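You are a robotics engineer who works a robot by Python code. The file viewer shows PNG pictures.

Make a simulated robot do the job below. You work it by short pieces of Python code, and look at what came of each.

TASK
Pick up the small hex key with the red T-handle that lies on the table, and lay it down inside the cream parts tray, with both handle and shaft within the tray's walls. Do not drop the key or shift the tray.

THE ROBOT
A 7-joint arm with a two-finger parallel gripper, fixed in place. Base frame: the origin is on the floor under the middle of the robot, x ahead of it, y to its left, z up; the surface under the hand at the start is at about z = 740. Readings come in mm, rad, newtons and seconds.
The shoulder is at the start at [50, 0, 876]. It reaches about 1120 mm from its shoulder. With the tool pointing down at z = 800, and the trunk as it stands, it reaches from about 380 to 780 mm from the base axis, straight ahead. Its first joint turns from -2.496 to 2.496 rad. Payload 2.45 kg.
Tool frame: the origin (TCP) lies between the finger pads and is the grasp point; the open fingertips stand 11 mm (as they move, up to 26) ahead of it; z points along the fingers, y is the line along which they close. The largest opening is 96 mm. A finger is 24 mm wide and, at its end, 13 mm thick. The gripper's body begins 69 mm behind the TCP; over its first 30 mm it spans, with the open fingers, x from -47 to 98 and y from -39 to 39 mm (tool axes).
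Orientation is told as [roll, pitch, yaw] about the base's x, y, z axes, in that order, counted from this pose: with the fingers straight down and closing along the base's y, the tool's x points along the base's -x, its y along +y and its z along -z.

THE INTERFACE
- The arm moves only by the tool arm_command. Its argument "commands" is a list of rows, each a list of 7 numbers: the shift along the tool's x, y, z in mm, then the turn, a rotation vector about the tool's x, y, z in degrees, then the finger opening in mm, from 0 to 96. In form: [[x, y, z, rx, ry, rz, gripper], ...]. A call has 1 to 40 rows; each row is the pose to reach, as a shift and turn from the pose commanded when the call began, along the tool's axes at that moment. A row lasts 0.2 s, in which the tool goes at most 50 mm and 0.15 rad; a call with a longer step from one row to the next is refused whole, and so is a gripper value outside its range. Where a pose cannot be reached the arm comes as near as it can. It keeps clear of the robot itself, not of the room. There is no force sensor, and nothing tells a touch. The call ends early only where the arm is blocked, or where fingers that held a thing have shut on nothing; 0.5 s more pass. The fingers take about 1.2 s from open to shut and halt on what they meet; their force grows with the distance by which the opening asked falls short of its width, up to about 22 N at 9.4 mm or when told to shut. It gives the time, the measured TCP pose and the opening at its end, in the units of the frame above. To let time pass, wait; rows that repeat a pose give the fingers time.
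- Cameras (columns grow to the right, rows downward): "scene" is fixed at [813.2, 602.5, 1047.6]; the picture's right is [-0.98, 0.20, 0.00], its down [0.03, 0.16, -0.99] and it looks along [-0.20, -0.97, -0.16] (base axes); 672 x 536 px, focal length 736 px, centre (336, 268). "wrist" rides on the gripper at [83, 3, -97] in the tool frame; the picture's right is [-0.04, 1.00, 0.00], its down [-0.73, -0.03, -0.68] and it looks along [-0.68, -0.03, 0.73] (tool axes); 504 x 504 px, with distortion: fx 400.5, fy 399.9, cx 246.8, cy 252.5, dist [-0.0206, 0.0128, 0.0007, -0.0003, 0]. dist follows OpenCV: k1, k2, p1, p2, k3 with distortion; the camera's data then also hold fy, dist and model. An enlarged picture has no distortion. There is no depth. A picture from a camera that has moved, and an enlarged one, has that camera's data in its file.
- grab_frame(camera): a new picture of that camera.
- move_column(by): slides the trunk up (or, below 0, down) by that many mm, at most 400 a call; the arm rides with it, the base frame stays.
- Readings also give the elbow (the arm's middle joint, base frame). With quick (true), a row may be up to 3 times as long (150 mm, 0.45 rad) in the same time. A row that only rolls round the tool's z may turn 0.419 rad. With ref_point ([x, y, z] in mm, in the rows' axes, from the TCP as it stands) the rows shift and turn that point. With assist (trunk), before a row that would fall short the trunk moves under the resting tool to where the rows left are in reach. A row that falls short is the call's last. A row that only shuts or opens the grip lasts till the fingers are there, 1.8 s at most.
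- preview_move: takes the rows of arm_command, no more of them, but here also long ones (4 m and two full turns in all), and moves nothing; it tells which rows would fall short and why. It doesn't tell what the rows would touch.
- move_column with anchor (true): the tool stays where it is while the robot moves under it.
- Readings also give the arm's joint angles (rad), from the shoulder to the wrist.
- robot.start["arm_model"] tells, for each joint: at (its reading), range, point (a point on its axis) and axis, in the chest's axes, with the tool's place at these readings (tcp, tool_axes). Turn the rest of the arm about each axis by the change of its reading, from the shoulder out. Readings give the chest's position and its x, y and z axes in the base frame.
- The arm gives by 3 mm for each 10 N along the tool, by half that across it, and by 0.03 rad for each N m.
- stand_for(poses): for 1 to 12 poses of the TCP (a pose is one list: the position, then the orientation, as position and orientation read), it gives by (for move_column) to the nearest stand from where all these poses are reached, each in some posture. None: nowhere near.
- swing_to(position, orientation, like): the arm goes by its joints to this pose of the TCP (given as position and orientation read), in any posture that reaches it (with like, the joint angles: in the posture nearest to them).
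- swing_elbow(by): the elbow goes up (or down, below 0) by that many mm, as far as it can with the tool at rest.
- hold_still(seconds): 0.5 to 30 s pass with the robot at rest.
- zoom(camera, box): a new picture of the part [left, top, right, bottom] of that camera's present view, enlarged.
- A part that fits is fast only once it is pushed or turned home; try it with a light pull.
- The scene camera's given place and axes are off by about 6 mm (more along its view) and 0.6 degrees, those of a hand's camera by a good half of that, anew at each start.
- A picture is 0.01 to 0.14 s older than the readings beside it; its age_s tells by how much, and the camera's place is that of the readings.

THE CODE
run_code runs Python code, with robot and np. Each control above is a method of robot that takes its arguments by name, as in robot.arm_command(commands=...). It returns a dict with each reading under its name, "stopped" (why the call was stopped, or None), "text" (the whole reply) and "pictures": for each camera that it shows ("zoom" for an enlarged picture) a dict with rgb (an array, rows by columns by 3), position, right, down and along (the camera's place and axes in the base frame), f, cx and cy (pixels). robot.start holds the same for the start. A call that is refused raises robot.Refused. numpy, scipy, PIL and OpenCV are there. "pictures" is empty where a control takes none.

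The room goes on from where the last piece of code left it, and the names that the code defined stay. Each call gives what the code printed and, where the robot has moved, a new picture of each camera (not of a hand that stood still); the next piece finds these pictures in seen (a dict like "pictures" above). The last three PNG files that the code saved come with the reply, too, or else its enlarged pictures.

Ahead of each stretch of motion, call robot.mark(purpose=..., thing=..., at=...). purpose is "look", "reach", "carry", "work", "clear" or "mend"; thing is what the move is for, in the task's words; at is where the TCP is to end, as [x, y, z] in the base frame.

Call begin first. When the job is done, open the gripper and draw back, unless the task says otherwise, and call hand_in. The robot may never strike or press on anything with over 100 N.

Request:
begin()

```text
The code runs in /workdir/runs/start0.
time: 0.0
position: [558.3, -71.0, 1010.8]
orientation: [0.0, 0.001, 0.001]
grip_width: 96.0
joint angles: [0.098, 0.15, 0.035, 0.349, -0.066, 0.431, -0.11]
elbow: [351.7, -47.1, 1367.6]
trunk travel left (down, up): [-536.0, 104.0]
chest position: [-0.8, 0.1, 960.2]
chest axes: [[1.0, -0.0002, 0.0], [0.0002, 1.0, -0.0001], [0.0, 0.0001, 1.0]]
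at 0 s; pictures: scene, wrist
```

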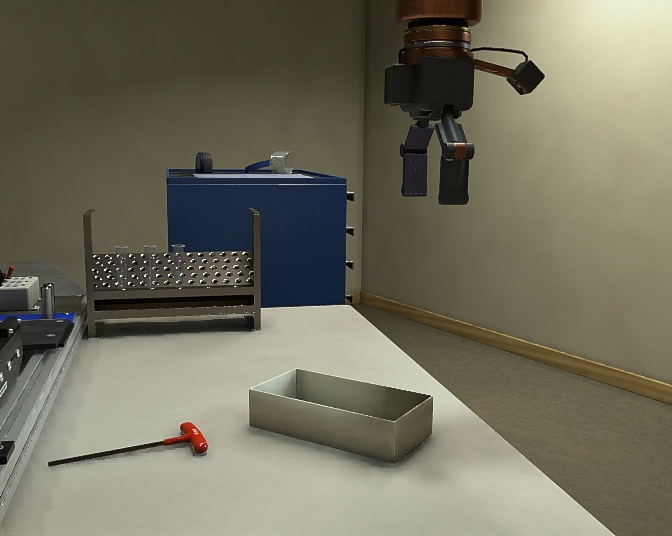

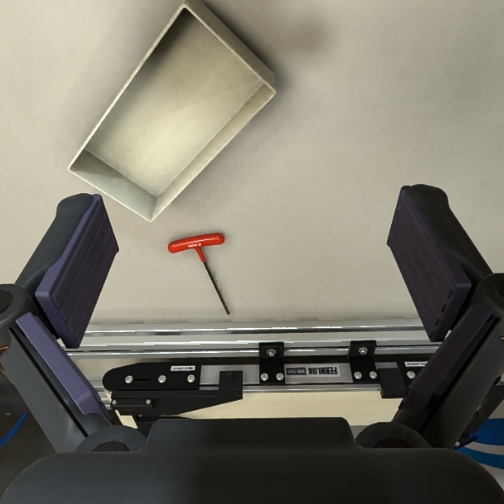

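```python
from PIL import Image
s=robot.start
print(s.keys())
for k,v in s['pictures'].items():
    print(k,{a:(b if a!='rgb' else b.shape) for a,b in v.items()})
print(s['arm_model'])
z1=robot.zoom(camera='scene',box=[30,370,230,530])['pictures']['zoom']
z2=robot.zoom(camera='wrist',box=[140,210,260,330])['pictures']['zoom']
z3=robot.zoom(camera='scene',box=[235,330,445,490])['pictures']['zoom']
for i,z in enumerate([z1,z2,z3]):
    print({a:(b if a!='rgb' else b.shape) for a,b in z.items()})
    Image.fromarray(z['rgb']).save(f'z{i+1}.png')
```

```text
dict_keys(['stopped', 'text', 'time', 'position', 'orientation', 'grip_width', 'joint angles', 'elbow', 'trunk travel left (down, up)', 'chest position', 'chest axes', 'pictures', 'arm_model'])
scene {'position': array([ 813.2,  602.5, 1047.6]), 'right': array([-0.9788,  0.2049,  0.    ]), 'down': array([ 0.0332,  0.1587, -0.9868]), 'along': array([-0.2022, -0.9658, -0.1621]), 'f': 736.3, 'cx': 336.0, 'cy': 268.0, 'age_s': 0.05, 'rgb': (536, 672, 3)}
wrist {'position': array([ 474.7,  -68.4, 1107.9]), 'right': array([4.080e-02, 9.992e-01, 2.000e-04]), 'down': array([ 0.7326, -0.03  ,  0.6799]), 'along': array([ 0.6794, -0.0277, -0.7333]), 'f': 400.5, 'cx': 246.8, 'cy': 252.5, 'fy': 399.9, 'dist': array([-0.0206,  0.0128,  0.0007, -0.0003,  0.    ]), 'model': 'radial', 'age_s': 0.028, 'rgb': (504, 504, 3)}
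{'at': [0.09791, 0.14923, 0.03543, 0.34959, -0.06632, 0.43162, -0.11048], 'range': [[-2.46091, 2.46091], [-0.41888, 0.64577], [-0.62832, 0.62832], [-0.29671, 0.64577], [-2.86234, 2.86234], [-0.68068, 0.68068], [-3.00197, 3.00197]], 'point': [[50.0, -0.1, -84.9], [80.7, -3.1, 135.6], [140.5, -11.5, 261.2], [350.8, -48.0, 406.1], [417.4, -55.4, 387.1], [558.2, -71.1, 261.7], [558.2, -71.1, 201.7]], 'axis': [[0.0, 0.0001, -1.0], [0.2935, 2.9856, 0.0002], [1.7942, -0.1763, -0.8659], [0.5124, 3.9588, 0.2555], [0.9564, -0.1062, -0.272], [0.3312, 2.9817, 0.0002], [0.0004, 0.0, -1.0]], 'slides': [False, False, False, False, False, False, False], 'tcp': [558.3, -71.1, 50.1], 'tool_axes': [[-1.0, 0.0001, -0.0004], [0.0001, 1.0, 0.0], [0.0004, 0.0, -1.0]]}
{'position': array([ 813.2,  602.5, 1047.6]), 'right': array([-0.9788,  0.2049,  0.    ]), 'down': array([ 0.0332,  0.1587, -0.9868]), 'along': array([-0.2022, -0.9658, -0.1621]), 'f': 2466.7, 'cx': 1026.1, 'cy': -341.7, 'age_s': 0.05, 'rgb': (536, 672, 3)}
{'position': array([ 474.7,  -68.4, 1107.9]), 'right': array([4.080e-02, 9.992e-01, 2.000e-04]), 'down': array([ 0.7326, -0.03  ,  0.6799]), 'along': array([ 0.6794, -0.0277, -0.7333]), 'f': 1677.3, 'cx': 448.2, 'cy': 178.5, 'age_s': 0.028, 'rgb': (504, 504, 3)}
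{'position': array([ 813.2,  602.5, 1047.6]), 'right': array([-0.9788,  0.2049,  0.    ]), 'down': array([ 0.0332,  0.1587, -0.9868]), 'along': array([-0.2022, -0.9658, -0.1621]), 'f': 2356.2, 'cx': 323.2, 'cy': -186.4, 'age_s': 0.05, 'rgb': (536, 672, 3)}
at 0 s; pictures: z1.png, z2.png, z3.png
```

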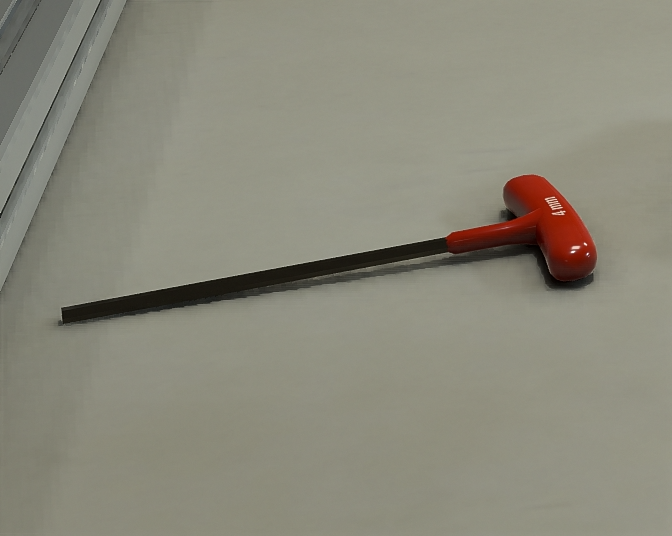

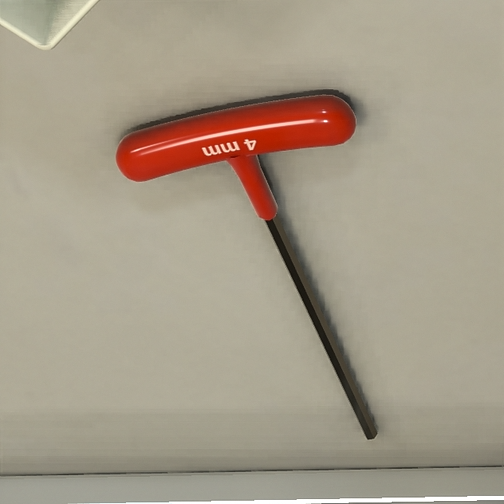

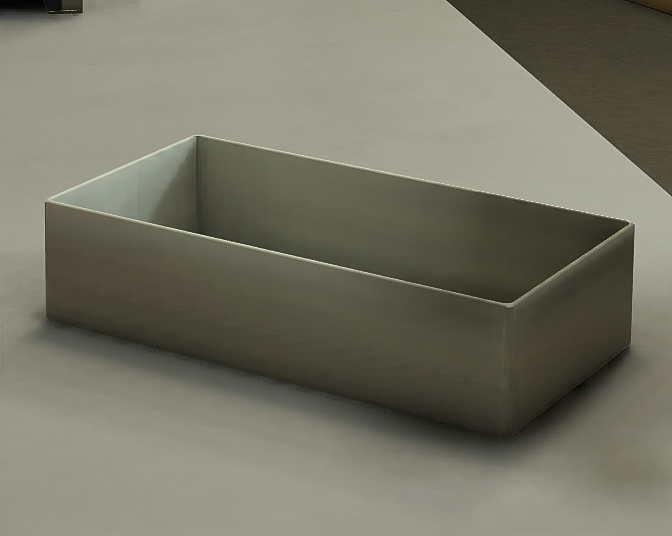

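```python
import cv2
def ray(c,u,v):
    if 'dist' in c:
        K=np.array([[c['f'],0,c['cx']],[0,c['fy'],c['cy']],[0,0,1]])
        x,y=cv2.undistortPoints(np.array([[[u,v]]],float),K,np.array(c['dist']))[0,0]
    else:
        x,y=(u-c['cx'])/c['f'],(v-c['cy'])/c['f']
    d=c['along']+x*c['right']+y*c['down']
    return np.array(c['position'],float),d/np.linalg.norm(d)
def onz(c,u,v,z):
    o,d=ray(c,u,v); return o+d*(z-o[2])/d[2]
def tri(*rs):
    A=np.zeros((3,3));b=np.zeros(3)
    for o,d in rs:
        M=np.eye(3)-np.outer(d,d);A+=M;b+=M@o
    p=np.linalg.solve(A,b)
    return p.round(1),[round(float(np.linalg.norm(np.cross(p-o,d))),1) for o,d in rs]
def proj(c,p):
    q=np.array(p,float)-c['position']
    v=np.array([q@c['right'],q@c['down'],q@c['along']])
    if 'dist' in c:
        K=np.array([[c['f'],0,c['cx']],[0,c['fy'],c['cy']],[0,0,1]])
        return cv2.projectPoints(v[None],np.zeros(3),np.zeros(3),K,np.array(c['dist']))[0][0,0]
    return np.array([c['cx']+c['f']*v[0]/v[2],c['cy']+c['f']*v[1]/v[2]])
np.set_printoptions(suppress=True,precision=2)
z4=robot.zoom(camera='wrist',box=[55,0,290,235])['pictures']['zoom']
Image.fromarray(z4['rgb']).resize((1008,1008),Image.LANCZOS).save('z4.png')
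print('tip',tri(ray(z1,62,315),ray(z2,373,436)))
print('sleeve end',tri(ray(z1,448,243),ray(z2,269,217)))
print('junction',tri(ray(z1,538,227),ray(z2,241,158)))
print('end +y',tri(ray(z1,572,258),ray(z2,331,120)))
print('end -y',tri(ray(z1,525,194),ray(z2,141,156)))
S=s['pictures']['scene'];W=s['pictures']['wrist']
print('c1',tri(ray(z3,47,201),ray(W,151,220)))
print('c2',tri(ray(z3,196,136),ray(W,68,168)))
print('c3',tri(ray(z3,634,223),ray(W,187,-1)))
print('c4',tri(ray(z3,510,306),ray(W,275,92)))
```

```text
tip (array([ 945.6, -115.2,  739.4]), [5.1, 5.1])
sleeve end (array([ 835.9, -139.7,  741.7]), [6.1, 6.1])
junction (array([ 808.8, -144.7,  743.2]), [5.4, 5.4])
end +y (array([ 797.8, -117.5,  742.3]), [6.9, 6.9])
end -y (array([ 811.3, -175.7,  740.9]), [7.2, 7.2])
c1 (array([ 740.4, -183.4,  777.1]), [8.1, 8.1])
c2 (array([ 676.3, -251.8,  775.5]), [9.3, 9.3])
c3 (array([ 543.5, -118.1,  779.6]), [11.9, 11.9])
c4 (array([609.3, -53.6, 779.8]), [8.7, 8.7])
at 0 s; pictures: z4.png
```

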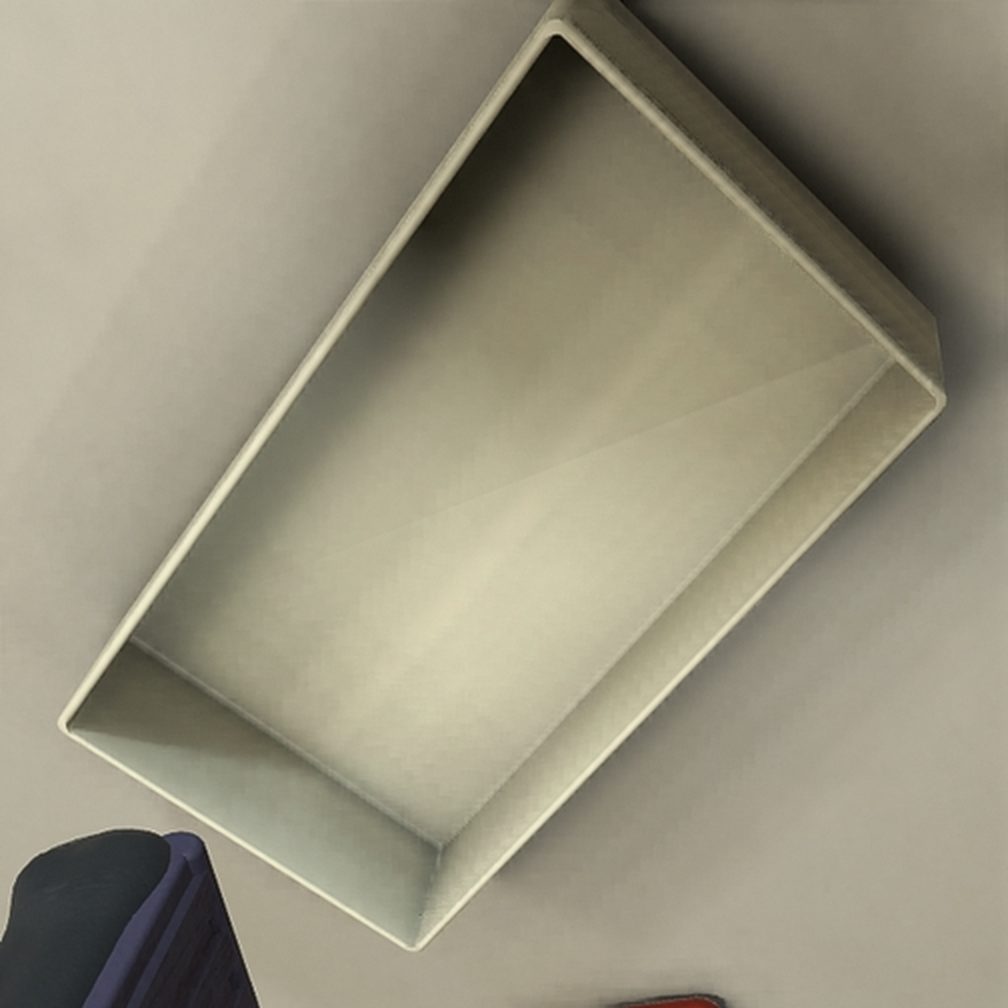

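```python
from scipy.spatial.transform import Rotation as Rot
R0=np.diag([-1.,1,-1])
def Rof(o): return Rot.from_euler('xyz',o).as_matrix()@R0
def row(p0,Ra,p,Rb,g):
    return list(Ra.T@(np.array(p,float)-p0))+list(np.degrees(Rot.from_matrix(Ra.T@Rb).as_rotvec()))+[g]
yk=np.radians(12.4);yt=np.radians(-45)
poses=[[826,-145,830,0,0,yk],[826,-145,762,0,0,yk],[826,-145,850,0,0,yk],[612,-125,850,0,0,yt],[612,-125,765,0,0,yt]]
print(robot.stand_for(poses=poses))
print(robot.stand_for(poses=poses+[[558.3,-71,1010.8,0,0,0]]))
p0=np.array(s['position']);Ra=Rof(s['orientation'])
print(robot.preview_move(commands=[row(p0,Ra,p[:3],Rof(p[3:]),40) for p in poses])['text'])
for z in (735,740,745):
    print(z,[onz(z2,*uv,z+dz).round(1) for uv,dz in (((373,436),2),((269,217),6),((241,158),7),((355,118),7),((117,160),7))])
    print(z,[onz(z1,*uv,z+dz).round(1) for uv,dz in (((62,315),2),((448,243),6),((538,227),7))])
z5=robot.zoom(camera='scene',box=[370,100,510,212])['pictures']['zoom']
im=z5['rgb'].copy()
for dy in (-48,48,-61,61):
    for dx in(-12,12):
        u,v=proj(z5,p0+[dx,dy,-11]);cv2.circle(im,(int(u),int(v)),2,(0,255,0),-1);print(dx,dy,u,v)
Image.fromarray(im).save('z5.png')
```

```text
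{'stopped': None, 'text': 'by: None', 'by': None, 'pictures': {}}
{'stopped': None, 'text': 'by: None', 'by': None, 'pictures': {}}
would fall short: row 1, 2, 3, 4 (row 1: joint 6 at its end (1 is at the shoulder); short by 56.0 mm and 0.035 rad; another posture of the arm reaches the last pose; with assist the robot looks for a place from which the rows are in reach)
735 [array([ 940.6, -113.9,  737. ]), array([ 828.4, -137.5,  741. ]), array([ 803. , -142.8,  742. ]), array([ 788.9, -108.1,  742. ]), array([ 802.3, -179.4,  742. ])]
735 [array([ 951.5, -131.3,  737. ]), array([ 840.3, -153.3,  741. ]), array([ 812.5, -158.2,  742. ])]
740 [array([ 934.3, -113.3,  742. ]), array([ 823.6, -136.5,  746. ]), array([ 798.5, -141.8,  747. ]), array([ 784.6, -107.5,  747. ]), array([ 797.8, -177.8,  747. ])]
740 [array([ 949.3, -119.5,  742. ]), array([ 839.9, -141. ,  746. ]), array([ 812.5, -145.7,  747. ])]
745 [array([ 928. , -112.6,  747. ]), array([ 818.7, -135.6,  751. ]), array([ 794. , -140.8,  752. ]), array([ 780.3, -107. ,  752. ]), array([ 793.3, -176.3,  752. ])]
745 [array([ 947.1, -107.7,  747. ]), array([ 839.5, -128.7,  751. ]), array([ 812.5, -133.3,  752. ])]
-12 -48 365.1294745568288 450.04023214008413
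12 -48 258.6905370085371 451.4865450169488
-12 48 542.5946821459256 481.38154407776466
12 48 422.5280980611155 483.2608423163592
-12 -61 344.37861098064076 446.3755178157789
12 -61 239.5523261697998 447.7749223764379
-12 61 570.4990733574216 486.3096099294979
12 61 448.3164540020238 488.26217951440526
at 0 s; pictures: scene, wrist, z5.png
```

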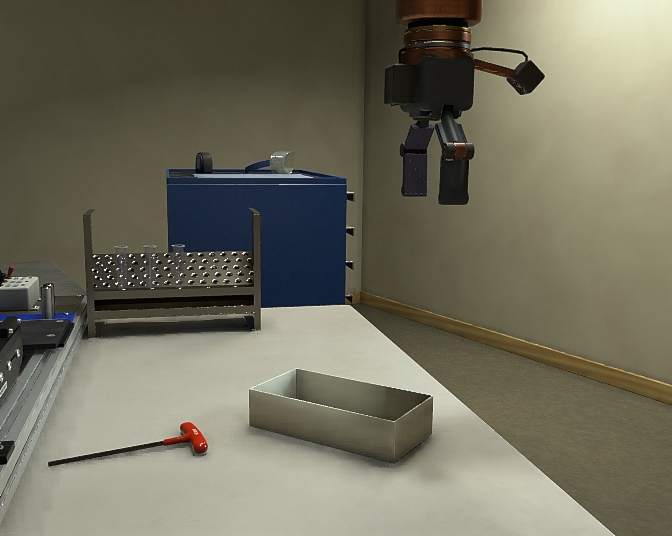

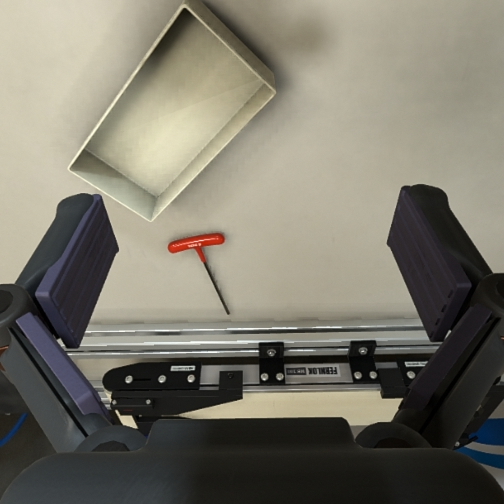

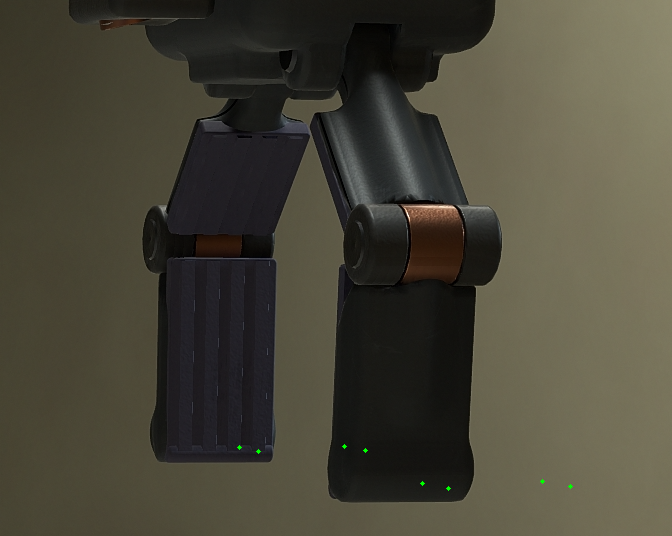

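```python
from scipy.optimize import least_squares
def adj(c,d,Rt=None):
    c=dict(c); t=np.array(d[:3]); r=np.array(d[3:])
    if Rt is not None: t=Rt@t; r=Rt@r
    R=Rot.from_rotvec(r).as_matrix()
    c['position']=c['position']+t
    for k in('right','down','along'): c[k]=R@c[k]
    return c
obs={'tip':[(z1,None,62,315),(z2,Ra,373,436)],
'slv':[(z1,None,448,243),(z2,Ra,269,217)],
'c1':[(z3,None,47,201),(z4,Ra,415/2,947/2)],
'c2':[(z3,None,196,136),(z4,Ra,62/2,723/2)],
'c3':[(z3,None,632,223),(z4,Ra,556/2,25/2)],
'c4':[(z3,None,510,305),(z4,Ra,941/2,402/2)]}
known=[(z5,p0+[12,-48,-11],167,461),(z5,p0+[-12,-48,-11],273,460),(z5,p0+[12,48,-11],330,495)]
def BA(obs,known):
    names=list(obs)
    X0=np.concatenate([np.zeros(12)]+[tri(*[ray(c,u,v) for c,_,u,v in obs[n]])[0] for n in names])
    def res(X):
        ds,dw=X[:6],X[6:12]
        r=list(ds[:3]/6)+list(ds[3:]/np.radians(.6))+list(dw[:3]/3)+list(dw[3:]/np.radians(.35))
        for i,n in enumerate(names):
            for c,Rt,u,v in obs[n]:
                cc=adj(c,ds) if Rt is None else adj(c,dw,Rt)
                P=X[12+3*i:15+3*i]
                r+=list((proj(cc,P)-[u,v])/c['f']*np.linalg.norm(P-c['position'])/0.6)
        for c,P,u,v in known:
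            r+=list((proj(adj(c,ds),P)-[u,v])/c['f']*np.linalg.norm(P-c['position'])/0.8)
        return np.array(r)
    o=least_squares(res,X0,x_scale='jac')
    sd=np.sqrt(np.diag(np.linalg.inv(o.jac.T@o.jac)))
    print('cost',o.cost,o.x[:3],np.degrees(o.x[3:6]),o.x[6:9],np.degrees(o.x[9:12]))
    P={n:o.x[12+3*i:15+3*i] for i,n in enumerate(names)}
    for i,n in enumerate(names): print(n,P[n],sd[12+3*i:15+3*i])
    return P,o.x[:6],o.x[6:12]
P,ds,dw=BA(obs,known)
for n,uv in(('c1',(47,320)),('c4',(510,436)),('c3',(630,345))):
    o,d=ray(adj(z3,ds),*uv); t=((P[n]-o)[:2]@d[:2])/(d[:2]@d[:2]); print(n,'foot',o+t*d)
for lean in (0,5,8,10,12,15,20):
    o=[0,-np.radians(lean),yk]
    print(lean,robot.stand_for(poses=[[812,-138,762]+o,[805,-138,830]+o])['by'],robot.preview_move(commands=[row(p0,Ra,[805,-138,830],Rof(o),40),row(p0,Ra,[812,-138,762],Rof(o),40)])['text'])
```

```text
cost 3.7064738922471503 [-2.61 -0.1   3.09] [ 0.08  0.02 -1.27] [-0.61 -0.19 -1.14] [ 0.16  0.01 -0.26]
tip [ 928.78 -111.76  748.29] [3.27 4.47 3.8 ]
slv [ 820.79 -135.38  750.57] [2.56 4.24 3.33]
c1 [ 726.55 -176.86  786.5 ] [2.05 4.12 2.74]
c2 [ 663.06 -241.57  785.75] [1.97 4.52 2.7 ]
c3 [ 536.36 -115.61  784.63] [2.06 3.44 2.19]
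c4 [600.06 -51.29 785.54] [2.01 3.27 2.21]
c1 foot [ 727.46 -176.96  743.64]
c4 foot [599.3  -51.04 743.14]
c3 foot [ 536.15 -115.53  741.34]
0 None would fall short: row 1, 2 (row 1: the arm can't take that pose from this posture; short by 31.0 mm and 0.017 rad; no clear posture reaches the last pose from here; it does with the tool turned by [0.052, -0.262, 0.0] rad about the base axes; with assist the robot looks for a place from which the rows are in reach)
5 None would fall short: row 2 (row 2: the arm can't take that pose from this posture; short by 35.0 mm and 0.0 rad; no clear posture reaches the last pose from here; it does with the tool turned by [-0.262, -0.052, -0.017] rad about the base axes; with assist the robot looks for a place from which the rows are in reach)
8 100.0 every row is in reach
10 100.0 every row is in reach
12 100.0 every row is in reach
15 0.0 every row is in reach
20 0.0 every row is in reach
at 0 s; pictures: scene, wrist
```

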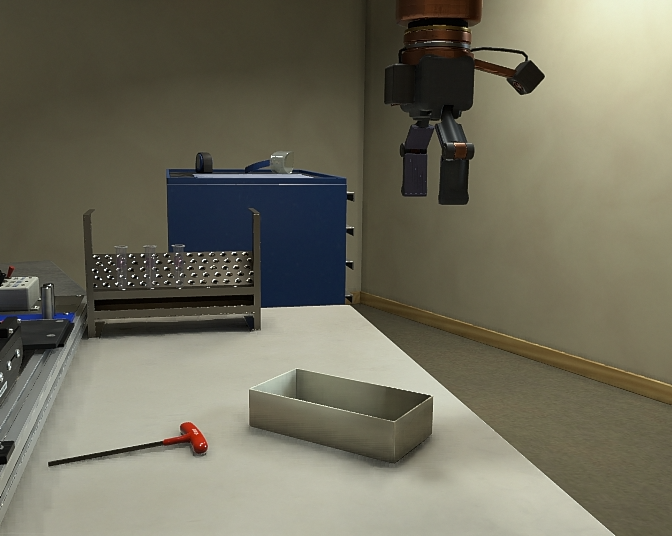

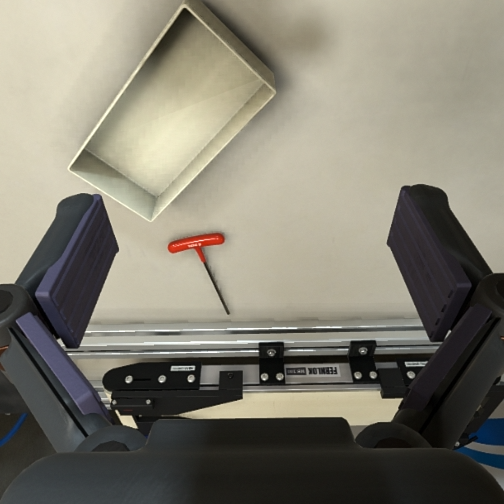

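```python
from scipy.spatial.transform import Slerp
from scipy.special import comb
def ease(n): 
    t=np.arange(1,n+1)/n; return 0.5-0.5*np.cos(np.pi*t)
def bez(pts,t):
    pts=np.array(pts,float);n=len(pts)-1
    return sum(comb(n,i)*t**i*(1-t)**(n-i)*pts[i] for i in range(n+1))
def slerp(A,B,t): return Slerp([0,1],Rot.from_matrix([A,B]))(np.clip(t,0,1)).as_matrix()
for lean in (7,8,9,10):
    Rg=Rof([0,-np.radians(lean),yk]); Rp=Rof([0,-np.radians(lean),yt])
    pg=np.array([809,-138,772.]); pre=pg-45*Rg[:,2]
    rows=[row(p0,Ra,bez([p0,pre-90*Rg[:,2]+[-40,10,0],pre],t),slerp(Ra,Rg,t*1.15),max(30,96-66*t*1.2)) for t in ease(14)]
    more=[row(p0,Ra,pg+[4,0,-4],Rg,30),row(p0,Ra,pg+[-10,0,80],Rg,30),row(p0,Ra,[604,-119,850],Rp,30),row(p0,Ra,[604,-119,773],Rp,30)]
    print(lean,robot.preview_move(commands=rows+more)['text'])
print(np.linalg.norm(np.diff(np.array([[0]*7]+rows)[:,:3],axis=0),axis=1))
```

```text
7 every row is in reach
8 every row is in reach
9 every row is in reach
10 every row is in reach
[ 5.6  16.28 25.46 32.38 36.61 38.06 37.01 33.95 29.52 24.33 18.84 13.35
  7.95  2.64]
at 0 s; pictures: scene, wrist
```

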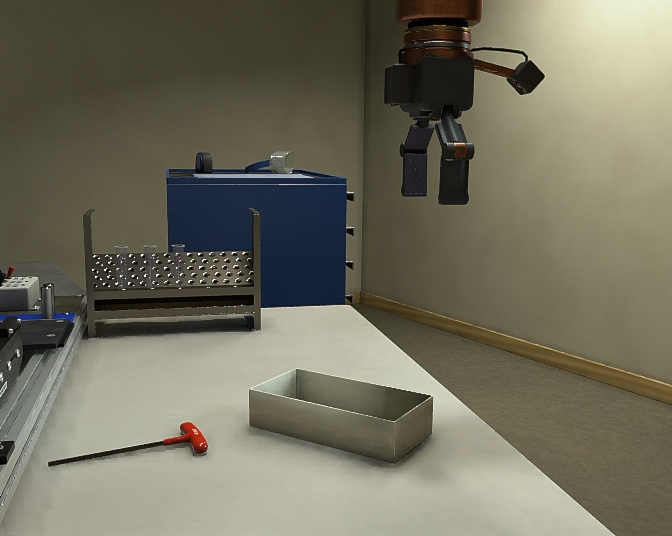

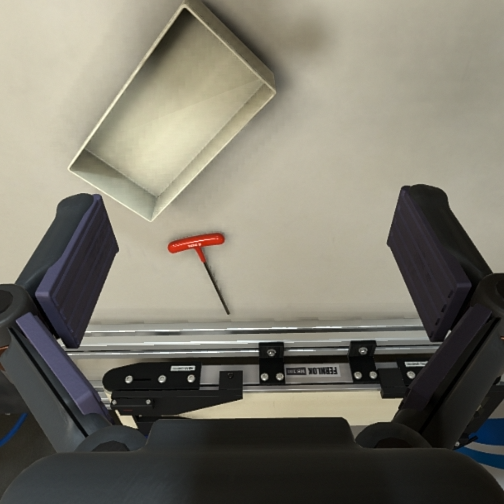

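```python
lean=8
Rg=Rof([0,-np.radians(lean),yk])
pg=np.array([810,-137.5,772.]); pre=pg-38*Rg[:,2]
rows=[row(p0,Ra,bez([p0,pre-90*Rg[:,2]+[-30,8,0],pre],t),slerp(Ra,Rg,t*1.1),max(28,96-68*t*1.15)) for t in ease(14)]
print(robot.preview_move(commands=rows)['text'])
robot.mark(purpose='reach',thing='small hex key with the red T-handle',at=pg.tolist())
r1=robot.arm_command(commands=rows);print(r1['text'])
pc,Rc=pre.copy(),Rg.copy()
```

```text
every row is in reach
time: 3.1
position: [804.0, -139.2, 809.7]
orientation: [0.0, -0.137, 0.213]
grip_width: 28.1
joint angles: [0.091, 0.49, 0.077, 0.01, 0.045, 0.501, -0.457]
elbow: [547.8, -91.5, 1101.5]
joints allow a turn about the tool's z of: [3.491, -2.618]
trunk travel left (down, up): [-536.0, 104.0]
chest position: [-0.7, 0.0, 960.2]
chest axes: [[1.0, 0.0, -0.0001], [0.0, 1.0, 0.0], [0.0001, 0.0, 1.0]]
at 3 s; pictures: scene, wrist
```

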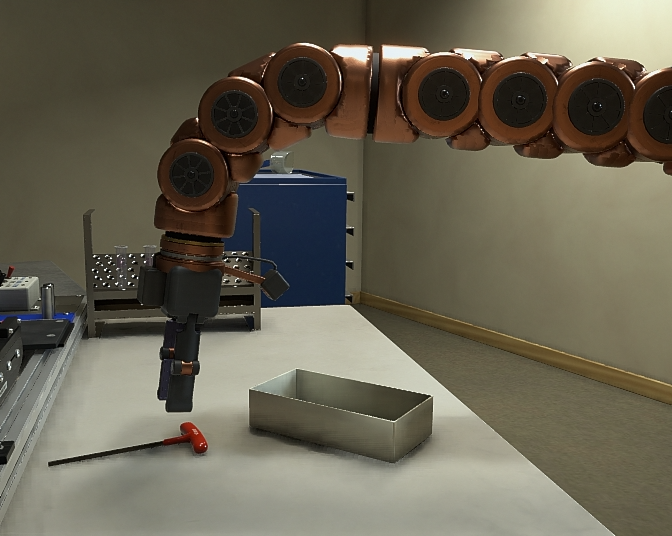

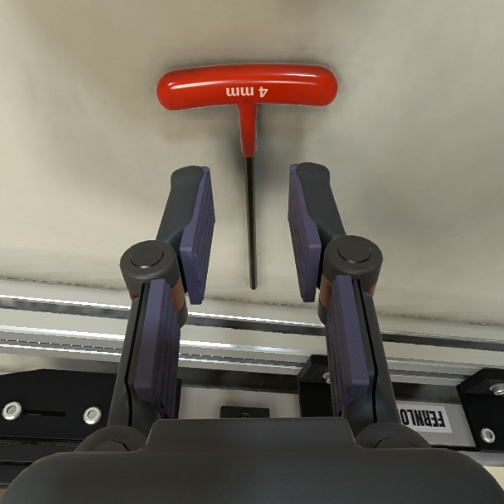

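```python
p1=np.array(r1['position']);R1=Rof(r1['orientation'])
W1=seen['wrist']
a=robot.zoom(camera='scene',box=[125,375,237,464])['pictures']['zoom']
b=robot.zoom(camera='wrist',box=[125,50,375,300])['pictures']['zoom']
c=robot.zoom(camera='wrist',box=[185,85,315,215])['pictures']['zoom']
for n,z in zip('abc',(a,b,c)):
    im=Image.fromarray(z['rgb']);im.resize((im.width*2,im.height*2),Image.LANCZOS).save(n+'.png')
    print({k:v for k,v in z.items() if k!='rgb'})
```

```text
{'position': array([ 813.2,  602.5, 1047.6]), 'right': array([-0.98,  0.2 ,  0.  ]), 'down': array([ 0.03,  0.16, -0.99]), 'along': array([-0.2 , -0.97, -0.16]), 'f': 4417.9, 'cx': 1266.0, 'cy': -641.0, 'age_s': 0.039}
{'position': array([ 711. , -156.1,  894.9]), 'right': array([-0.17,  0.98,  0.01]), 'down': array([0.63, 0.11, 0.77]), 'along': array([ 0.76,  0.14, -0.63]), 'f': 801.3, 'cx': 245.3, 'cy': 408.6, 'age_s': 0.017}
{'position': array([ 711. , -156.1,  894.9]), 'right': array([-0.17,  0.98,  0.01]), 'down': array([0.63, 0.11, 0.77]), 'along': array([ 0.76,  0.14, -0.63]), 'f': 1541.1, 'cx': 239.3, 'cy': 648.5, 'age_s': 0.017}
at 3 s; pictures: a.png, b.png, c.png
```

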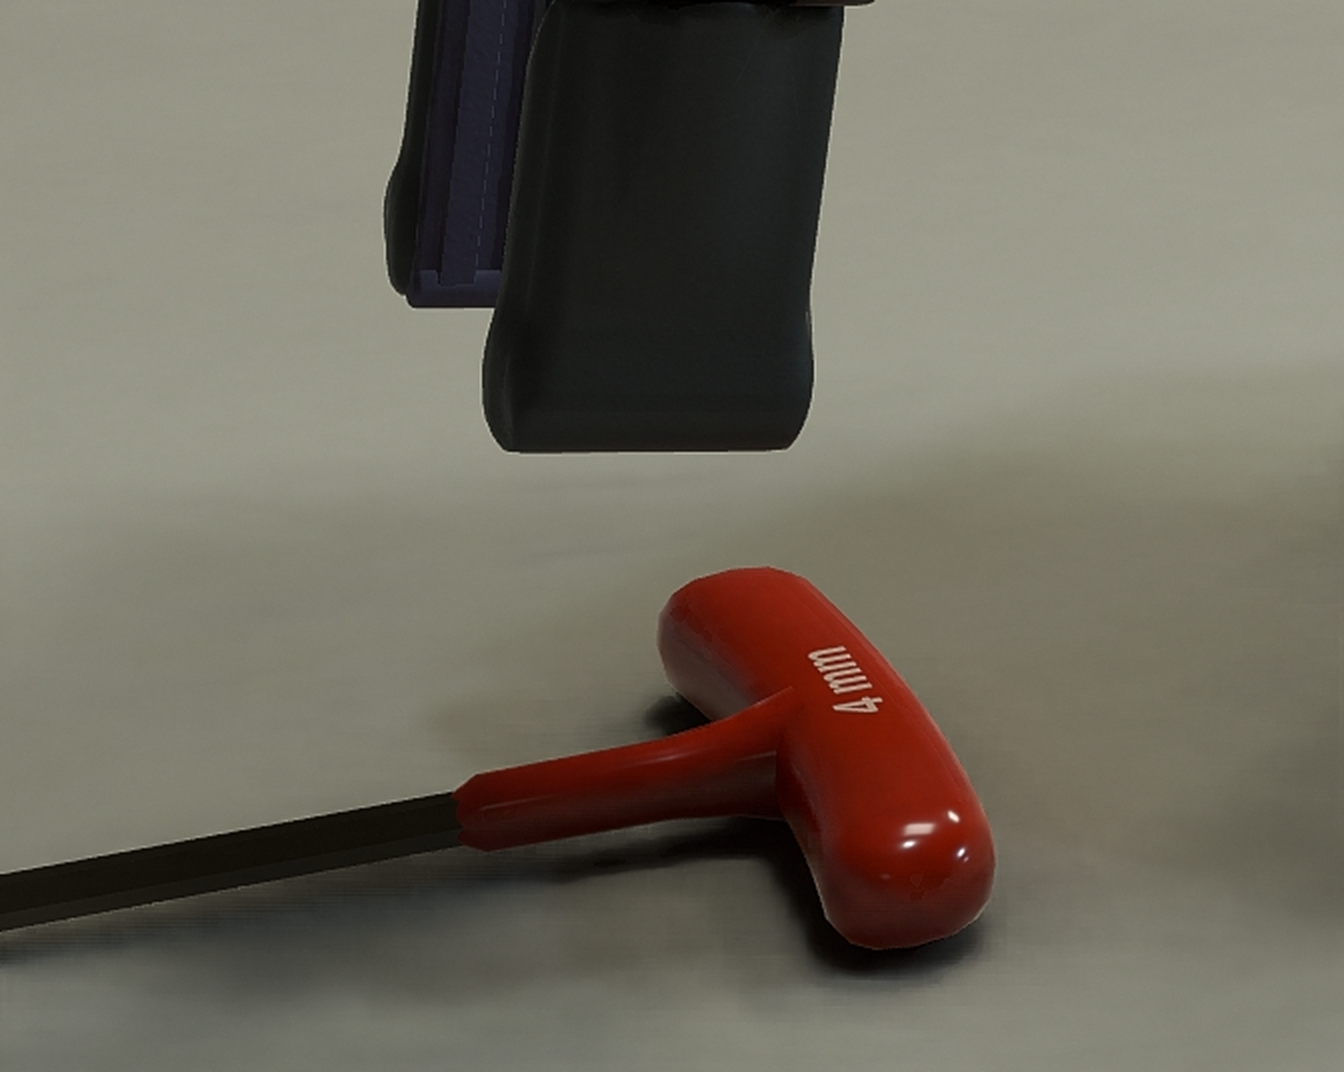

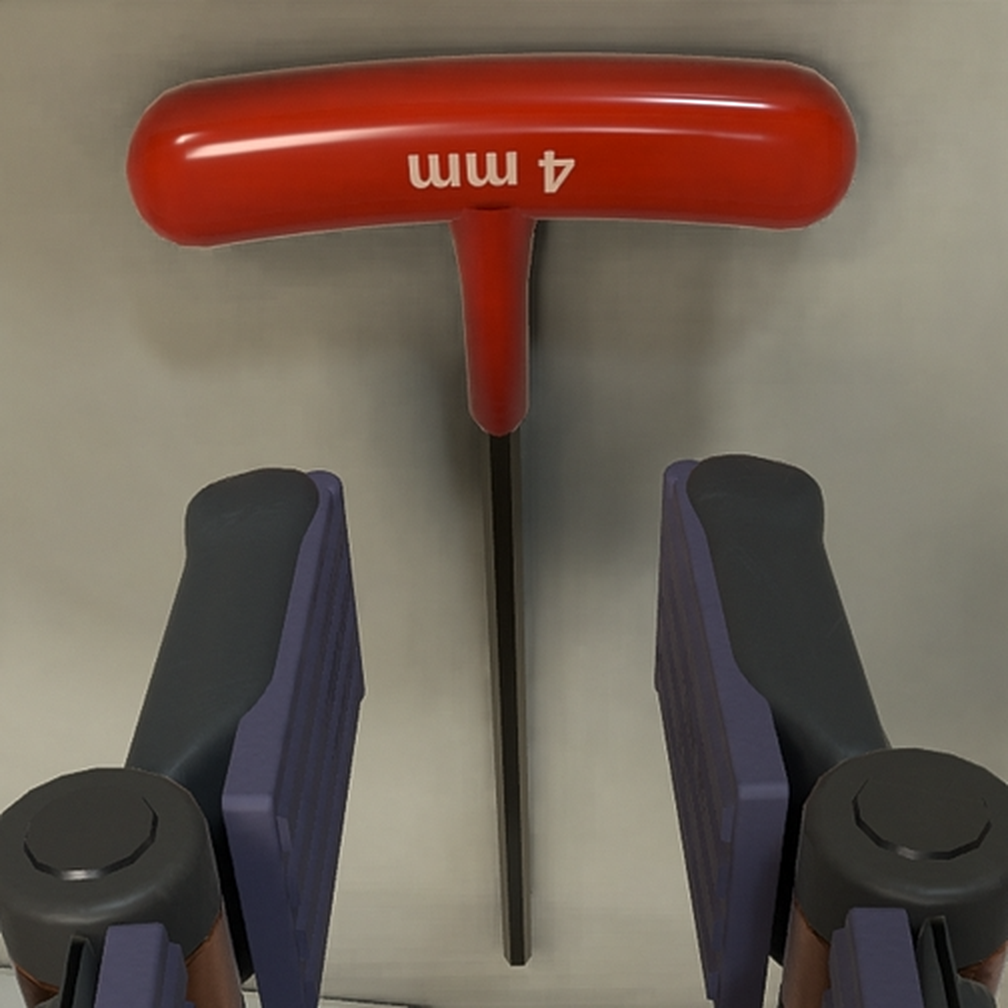

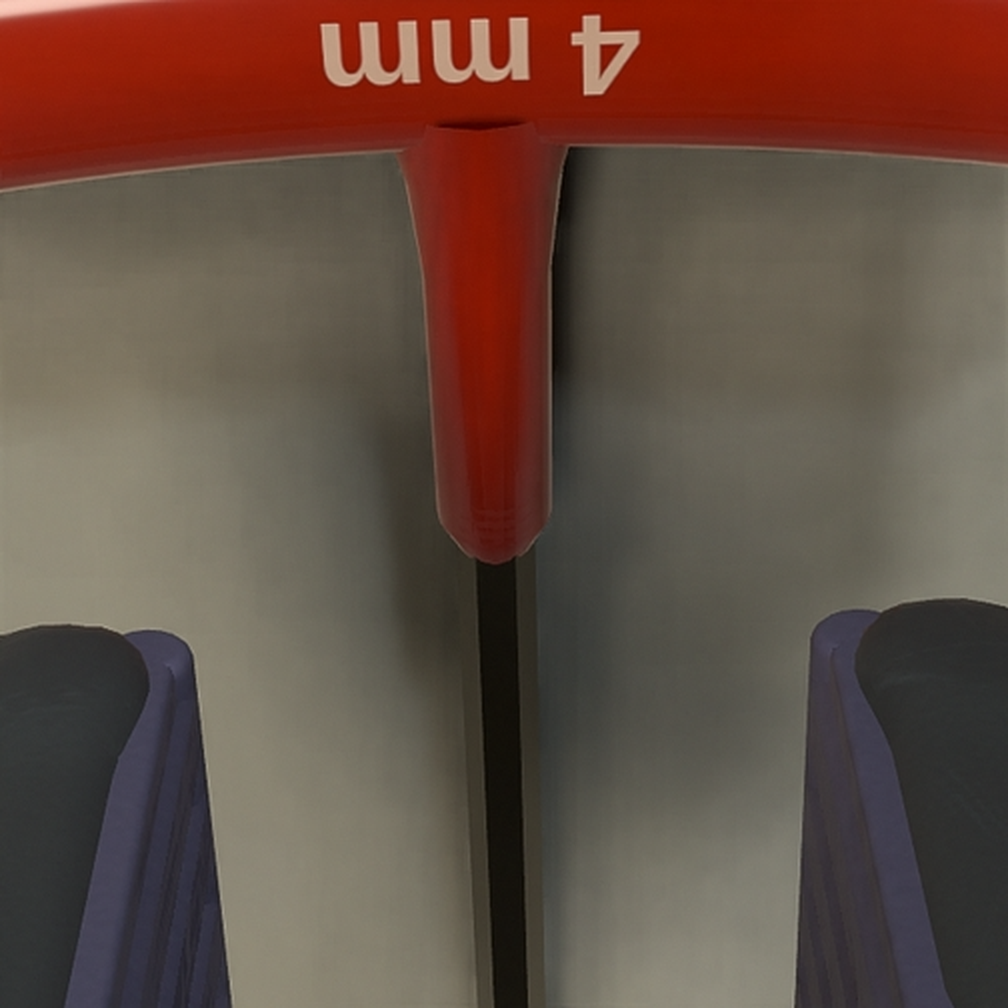

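```python
obs2=dict(obs)
obs2['tip']=[(z1,None,62,308),(z2,Ra,372,438),(b,R1,518/2,965/2)]
obs2['four']=[(a,None,833/2,708/2),(z2,Ra,251,151),(c,R1,595/2,96/2)]
obs2['m']=[(a,None,846/2,647/2),(z2,Ra,203,147),(c,R1,327/2,24/2)]
obs2['slv']=[(a,None,457/2,818/2),(z2,Ra,269,217)]
obs2['slvtop']=[(a,None,455/2,793/2),(c,R1,495/2,563/2)]
obs2['pad']=[(a,None,412/2,304/2),(b,R1,363/2,692/2)]
P,ds,dw=BA(obs2,known)
for n in P: print(n,'tool',R1.T@(P[n]-p1))
bb=adj(b,dw,R1);aa=adj(a,ds)
def onplane(cam,u,v,ax,val):
    o,d=ray(cam,u,v);o=R1.T@(o-p1);d=R1.T@d
    return o+d*(val-o[ax])/d[ax]
print('wrist pad corners',[onplane(bb,u/2,v/2,0,x) for u,v,x in((338,478,11),(665,467,11),(363,692,-11),(656,686,-11))])
print('scene',onplane(aa,412/2,306/2,1,-15),onplane(aa,508/2,451/2,1,24),onplane(aa,790/2,448/2,1,24))
for n,uv in(('c1',(47,320)),('c4',(510,436)),('c3',(630,345))):
    o,d=ray(adj(z3,ds),*uv); t=((P[n]-o)[:2]@d[:2])/(d[:2]@d[:2]); print(n,'foot',o+t*d)
zc=P['four'][2]-6.5
for n,uv in dict(endL=(127,165),endR=(858,145),inL=(200,246),inR=(790,229),jL=(452,221),jR=(535,220),sL=(469,410),sR=(528,410),back=(492,55)).items():
    q=onz(bb,uv[0]/2,uv[1]/2,zc);print(n,q,R1.T@(q-p1))
```

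```text
cost 6.375363817051314 [-1.85  2.84  2.32] [ 0.17  0.51 -1.22] [-0.03 -1.13 -1.63] [ 0.04  0.34 -0.3 ]
tip [ 928.05 -112.32  745.35] [1.7  2.79 2.53]
slv [ 820.25 -135.72  746.6 ] [1.44 2.92 2.38]
c1 [ 725.4  -177.48  783.81] [1.34 3.   2.02]
c2 [ 661.6  -242.48  783.47] [1.42 3.21 1.99]
c3 [ 534.18 -115.99  783.69] [1.59 2.98 1.48]
c4 [598.12 -51.41 784.13] [1.59 2.82 1.58]
four [ 788.09 -136.76  753.33] [1.31 2.84 2.26]
m [ 786.45 -150.29  753.4 ] [1.32 2.87 2.28]
slvtop [ 820.06 -135.67  748.54] [1.41 2.84 2.35]
pad [ 822.66 -148.84  788.12] [1.45 2.85 2.18]
tip tool [-116.95    0.05   81.09]
slv tool [-7.85 -0.03 64.78]
c1 tool [ 87.65 -20.8   14.05]
c2 tool [163.09 -70.84   4.  ]
c3 tool [259.94  79.73  -9.58]
c4 tool [184.45 129.33   0.38]
four tool [22.6   5.75 53.79]
m tool [27.01 -7.13 53.11]
slvtop tool [-7.94  0.05 62.83]
pad tool [-13.1  -13.37  23.59]
wrist pad corners [array([ 11.  , -13.41,  22.29]), array([11.  , 14.65, 22.53]), array([-11.  , -13.07,  20.66]), array([-11.  ,  14.52,  20.4 ])]
scene [-12.57 -15.    24.39] [-12.92  24.    24.24] [10.87 24.   24.28]
c1 foot [ 725.97 -177.54  740.74]
c4 foot [597.05 -51.06 741.56]
c3 foot [ 533.69 -115.8   740.23]
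endL [ 796.01 -177.25  746.83] [ 24.29 -35.5   60.12]
endR [ 781.37 -107.37  746.83] [23.83 35.89 60.18]
inL [ 803.51 -169.84  746.83] [ 15.48 -29.85  61.33]
inR [ 791.04 -111.04  746.83] [15.24 30.26 61.37]
jL [ 796.24 -144.94  746.83] [17.31 -3.97 61.08]
jR [ 794.65 -136.72  746.83] [17.12  4.41 61.11]
sL [ 818.48 -139.38  746.83] [-5.39 -3.24 64.21]
sR [ 817.31 -132.88  746.83] [-5.63  3.36 64.24]
back [ 779.11 -143.97  746.83] [33.68  0.6  58.82]
at 3 s; pictures: none, as the robot has not moved
```

```python
rows=[[0.5*t,-0.3*t,41*t,0,0,0,28] for t in ease(5)]
print(robot.preview_move(commands=rows)['text'])
pc=pc+Rc@np.array(rows[-1][:3])
robot.mark(purpose='reach',thing='small hex key with the red T-handle',at=pc.tolist())
r2=robot.arm_command(commands=rows);print(r2['text'],pc)
a2=robot.zoom(camera='scene',box=[125,395,237,484])['pictures']['zoom']
b2=robot.zoom(camera='wrist',box=[150,80,350,280])['pictures']['zoom']
for n,z in zip('ab',(a2,b2)):
    im=Image.fromarray(z['rgb']);im.resize((im.width*2,im.height*2),Image.LANCZOS).save(n+'.png')
```

```text
every row is in reach
time: 4.4
position: [809.0, -137.3, 768.8]
orientation: [0.0, -0.137, 0.213]
grip_width: 28.1
joint angles: [0.093, 0.517, 0.073, 0.0, 0.058, 0.487, -0.456]
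elbow: [554.2, -94.0, 1066.1]
joints allow a turn about the tool's z of: [3.491, -2.618]
trunk travel left (down, up): [-536.0, 104.0]
chest position: [-0.8, 0.0, 960.2]
chest axes: [[1.0, 0.0, 0.0], [0.0, 1.0, 0.0], [0.0, 0.0, 1.0]] [ 809.99 -137.81  768.96]
at 4 s; pictures: scene, wrist, a.png, b.png
```

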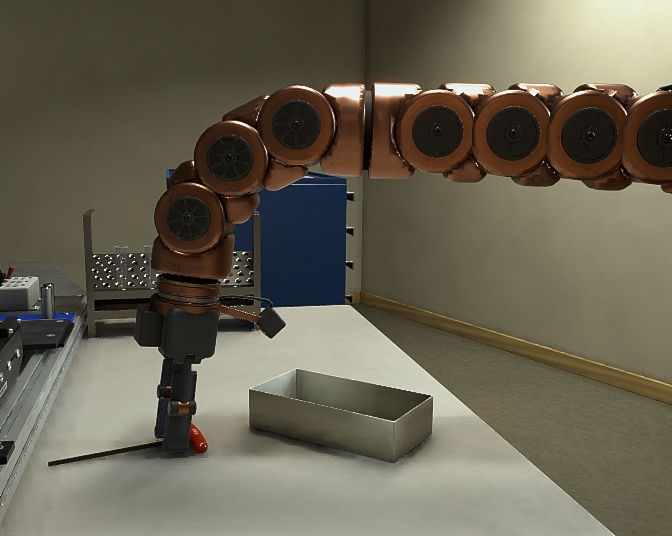

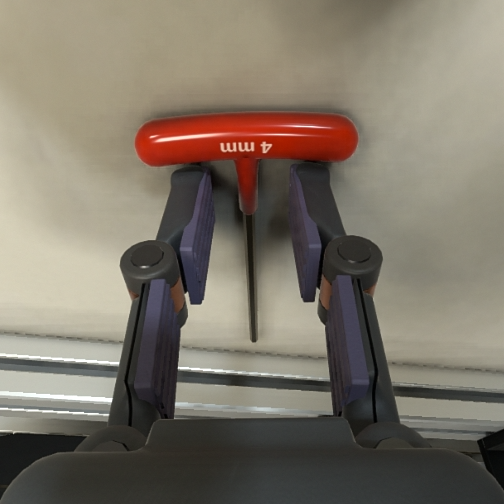

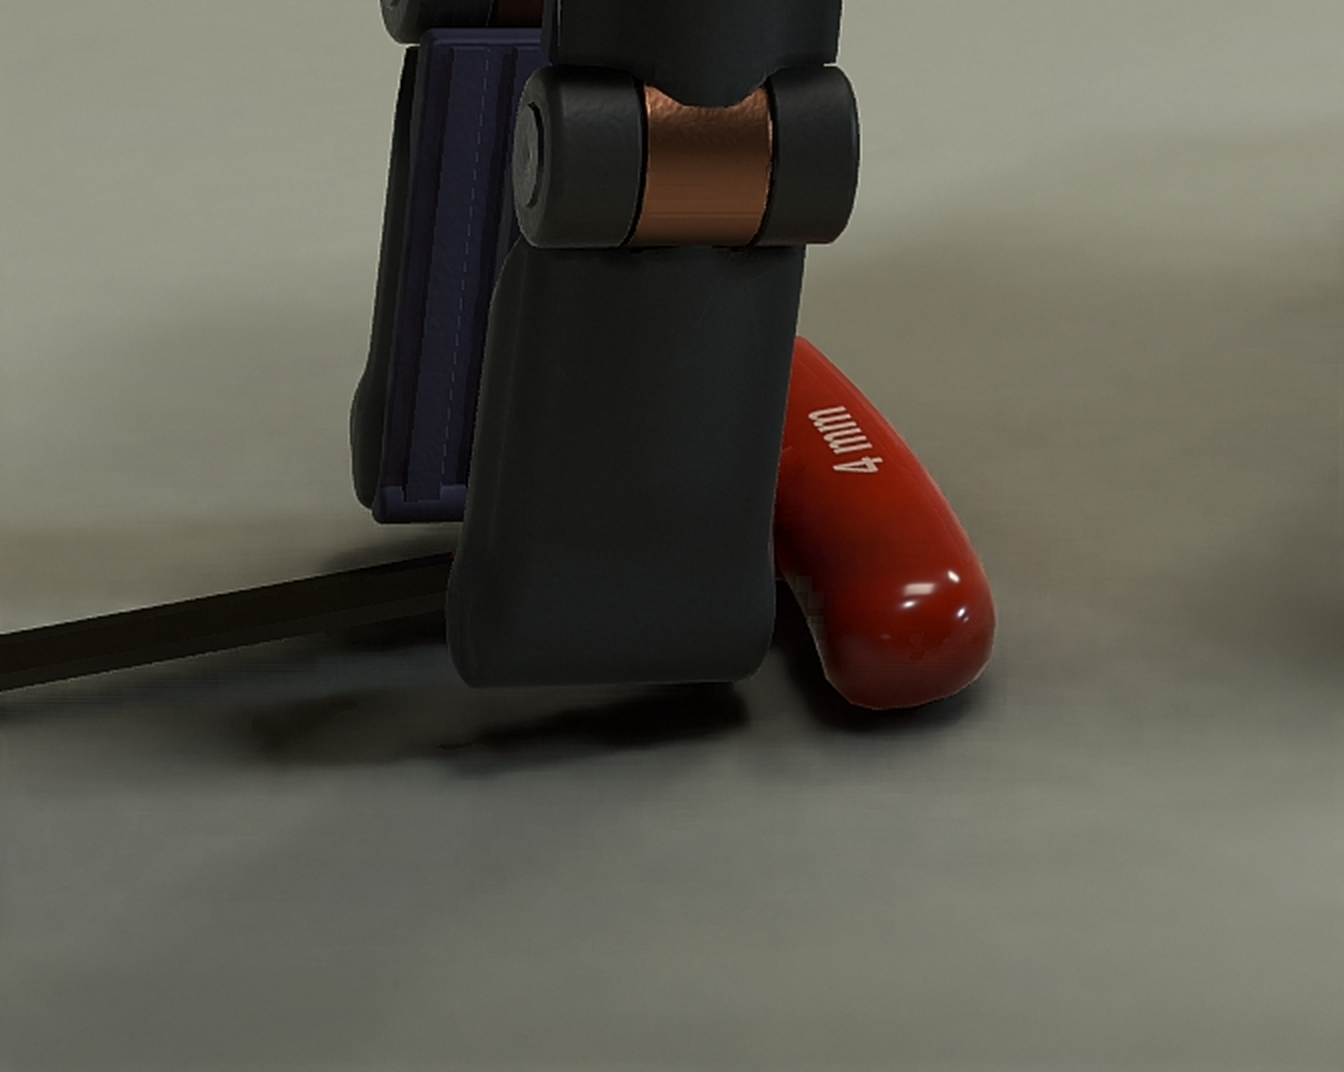

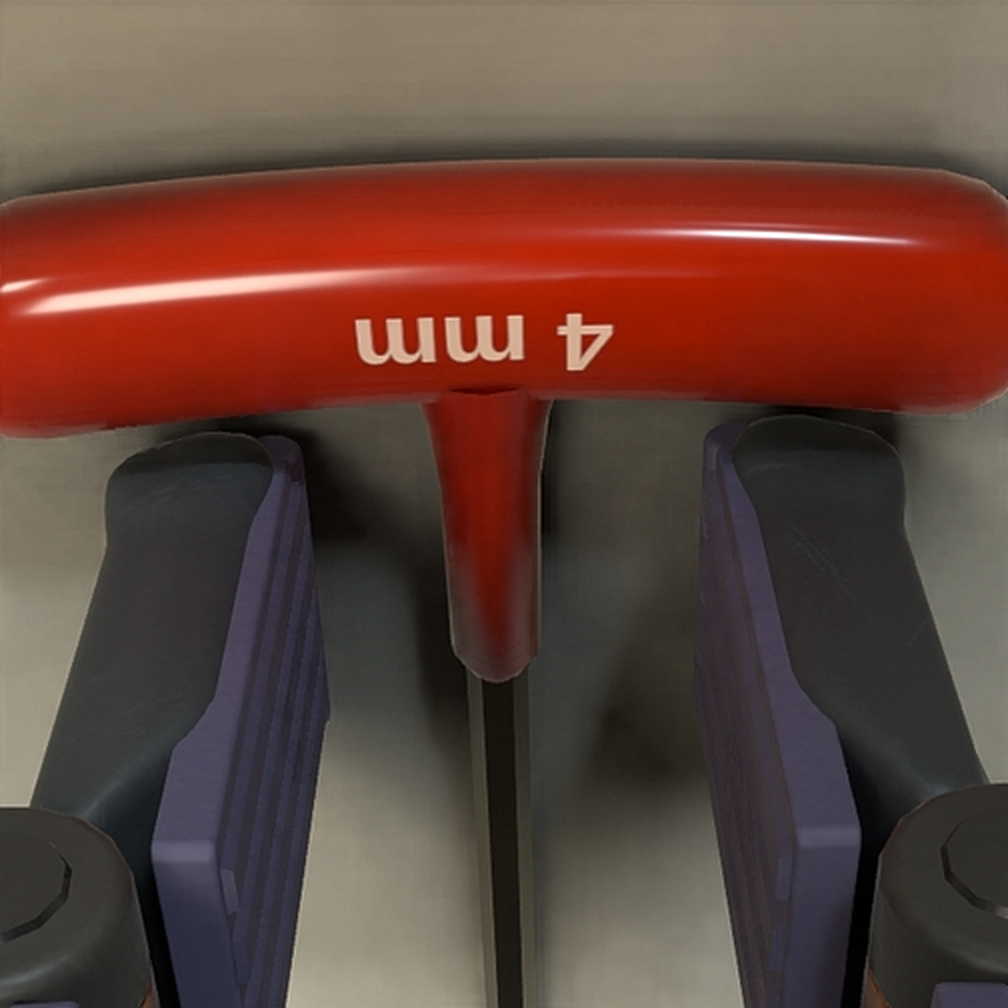

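```python
r3=robot.arm_command(commands=[[0,0,0,0,0,0,0]]);print(r3['text'])
a3=robot.zoom(camera='scene',box=[125,395,237,484])['pictures']['zoom']
b3=robot.zoom(camera='wrist',box=[120,95,380,355])['pictures']['zoom']
for n,z in zip('ab',(a3,b3)):
    im=Image.fromarray(z['rgb']);im.resize((im.width*2,im.height*2),Image.LANCZOS).save(n+'.png')
```

```text
time: 5.4
position: [809.2, -136.8, 768.5]
orientation: [0.0, -0.137, 0.213]
grip_width: 7.2
joint angles: [0.093, 0.517, 0.073, 0.0, 0.058, 0.487, -0.456]
elbow: [554.2, -94.0, 1066.1]
joints allow a turn about the tool's z of: [3.491, -2.618]
trunk travel left (down, up): [-536.0, 104.0]
chest position: [-0.7, 0.0, 960.2]
chest axes: [[1.0, 0.0, -0.0001], [0.0, 1.0, 0.0], [0.0001, 0.0, 1.0]]
at 5 s; pictures: scene, wrist, a.png, b.png
```

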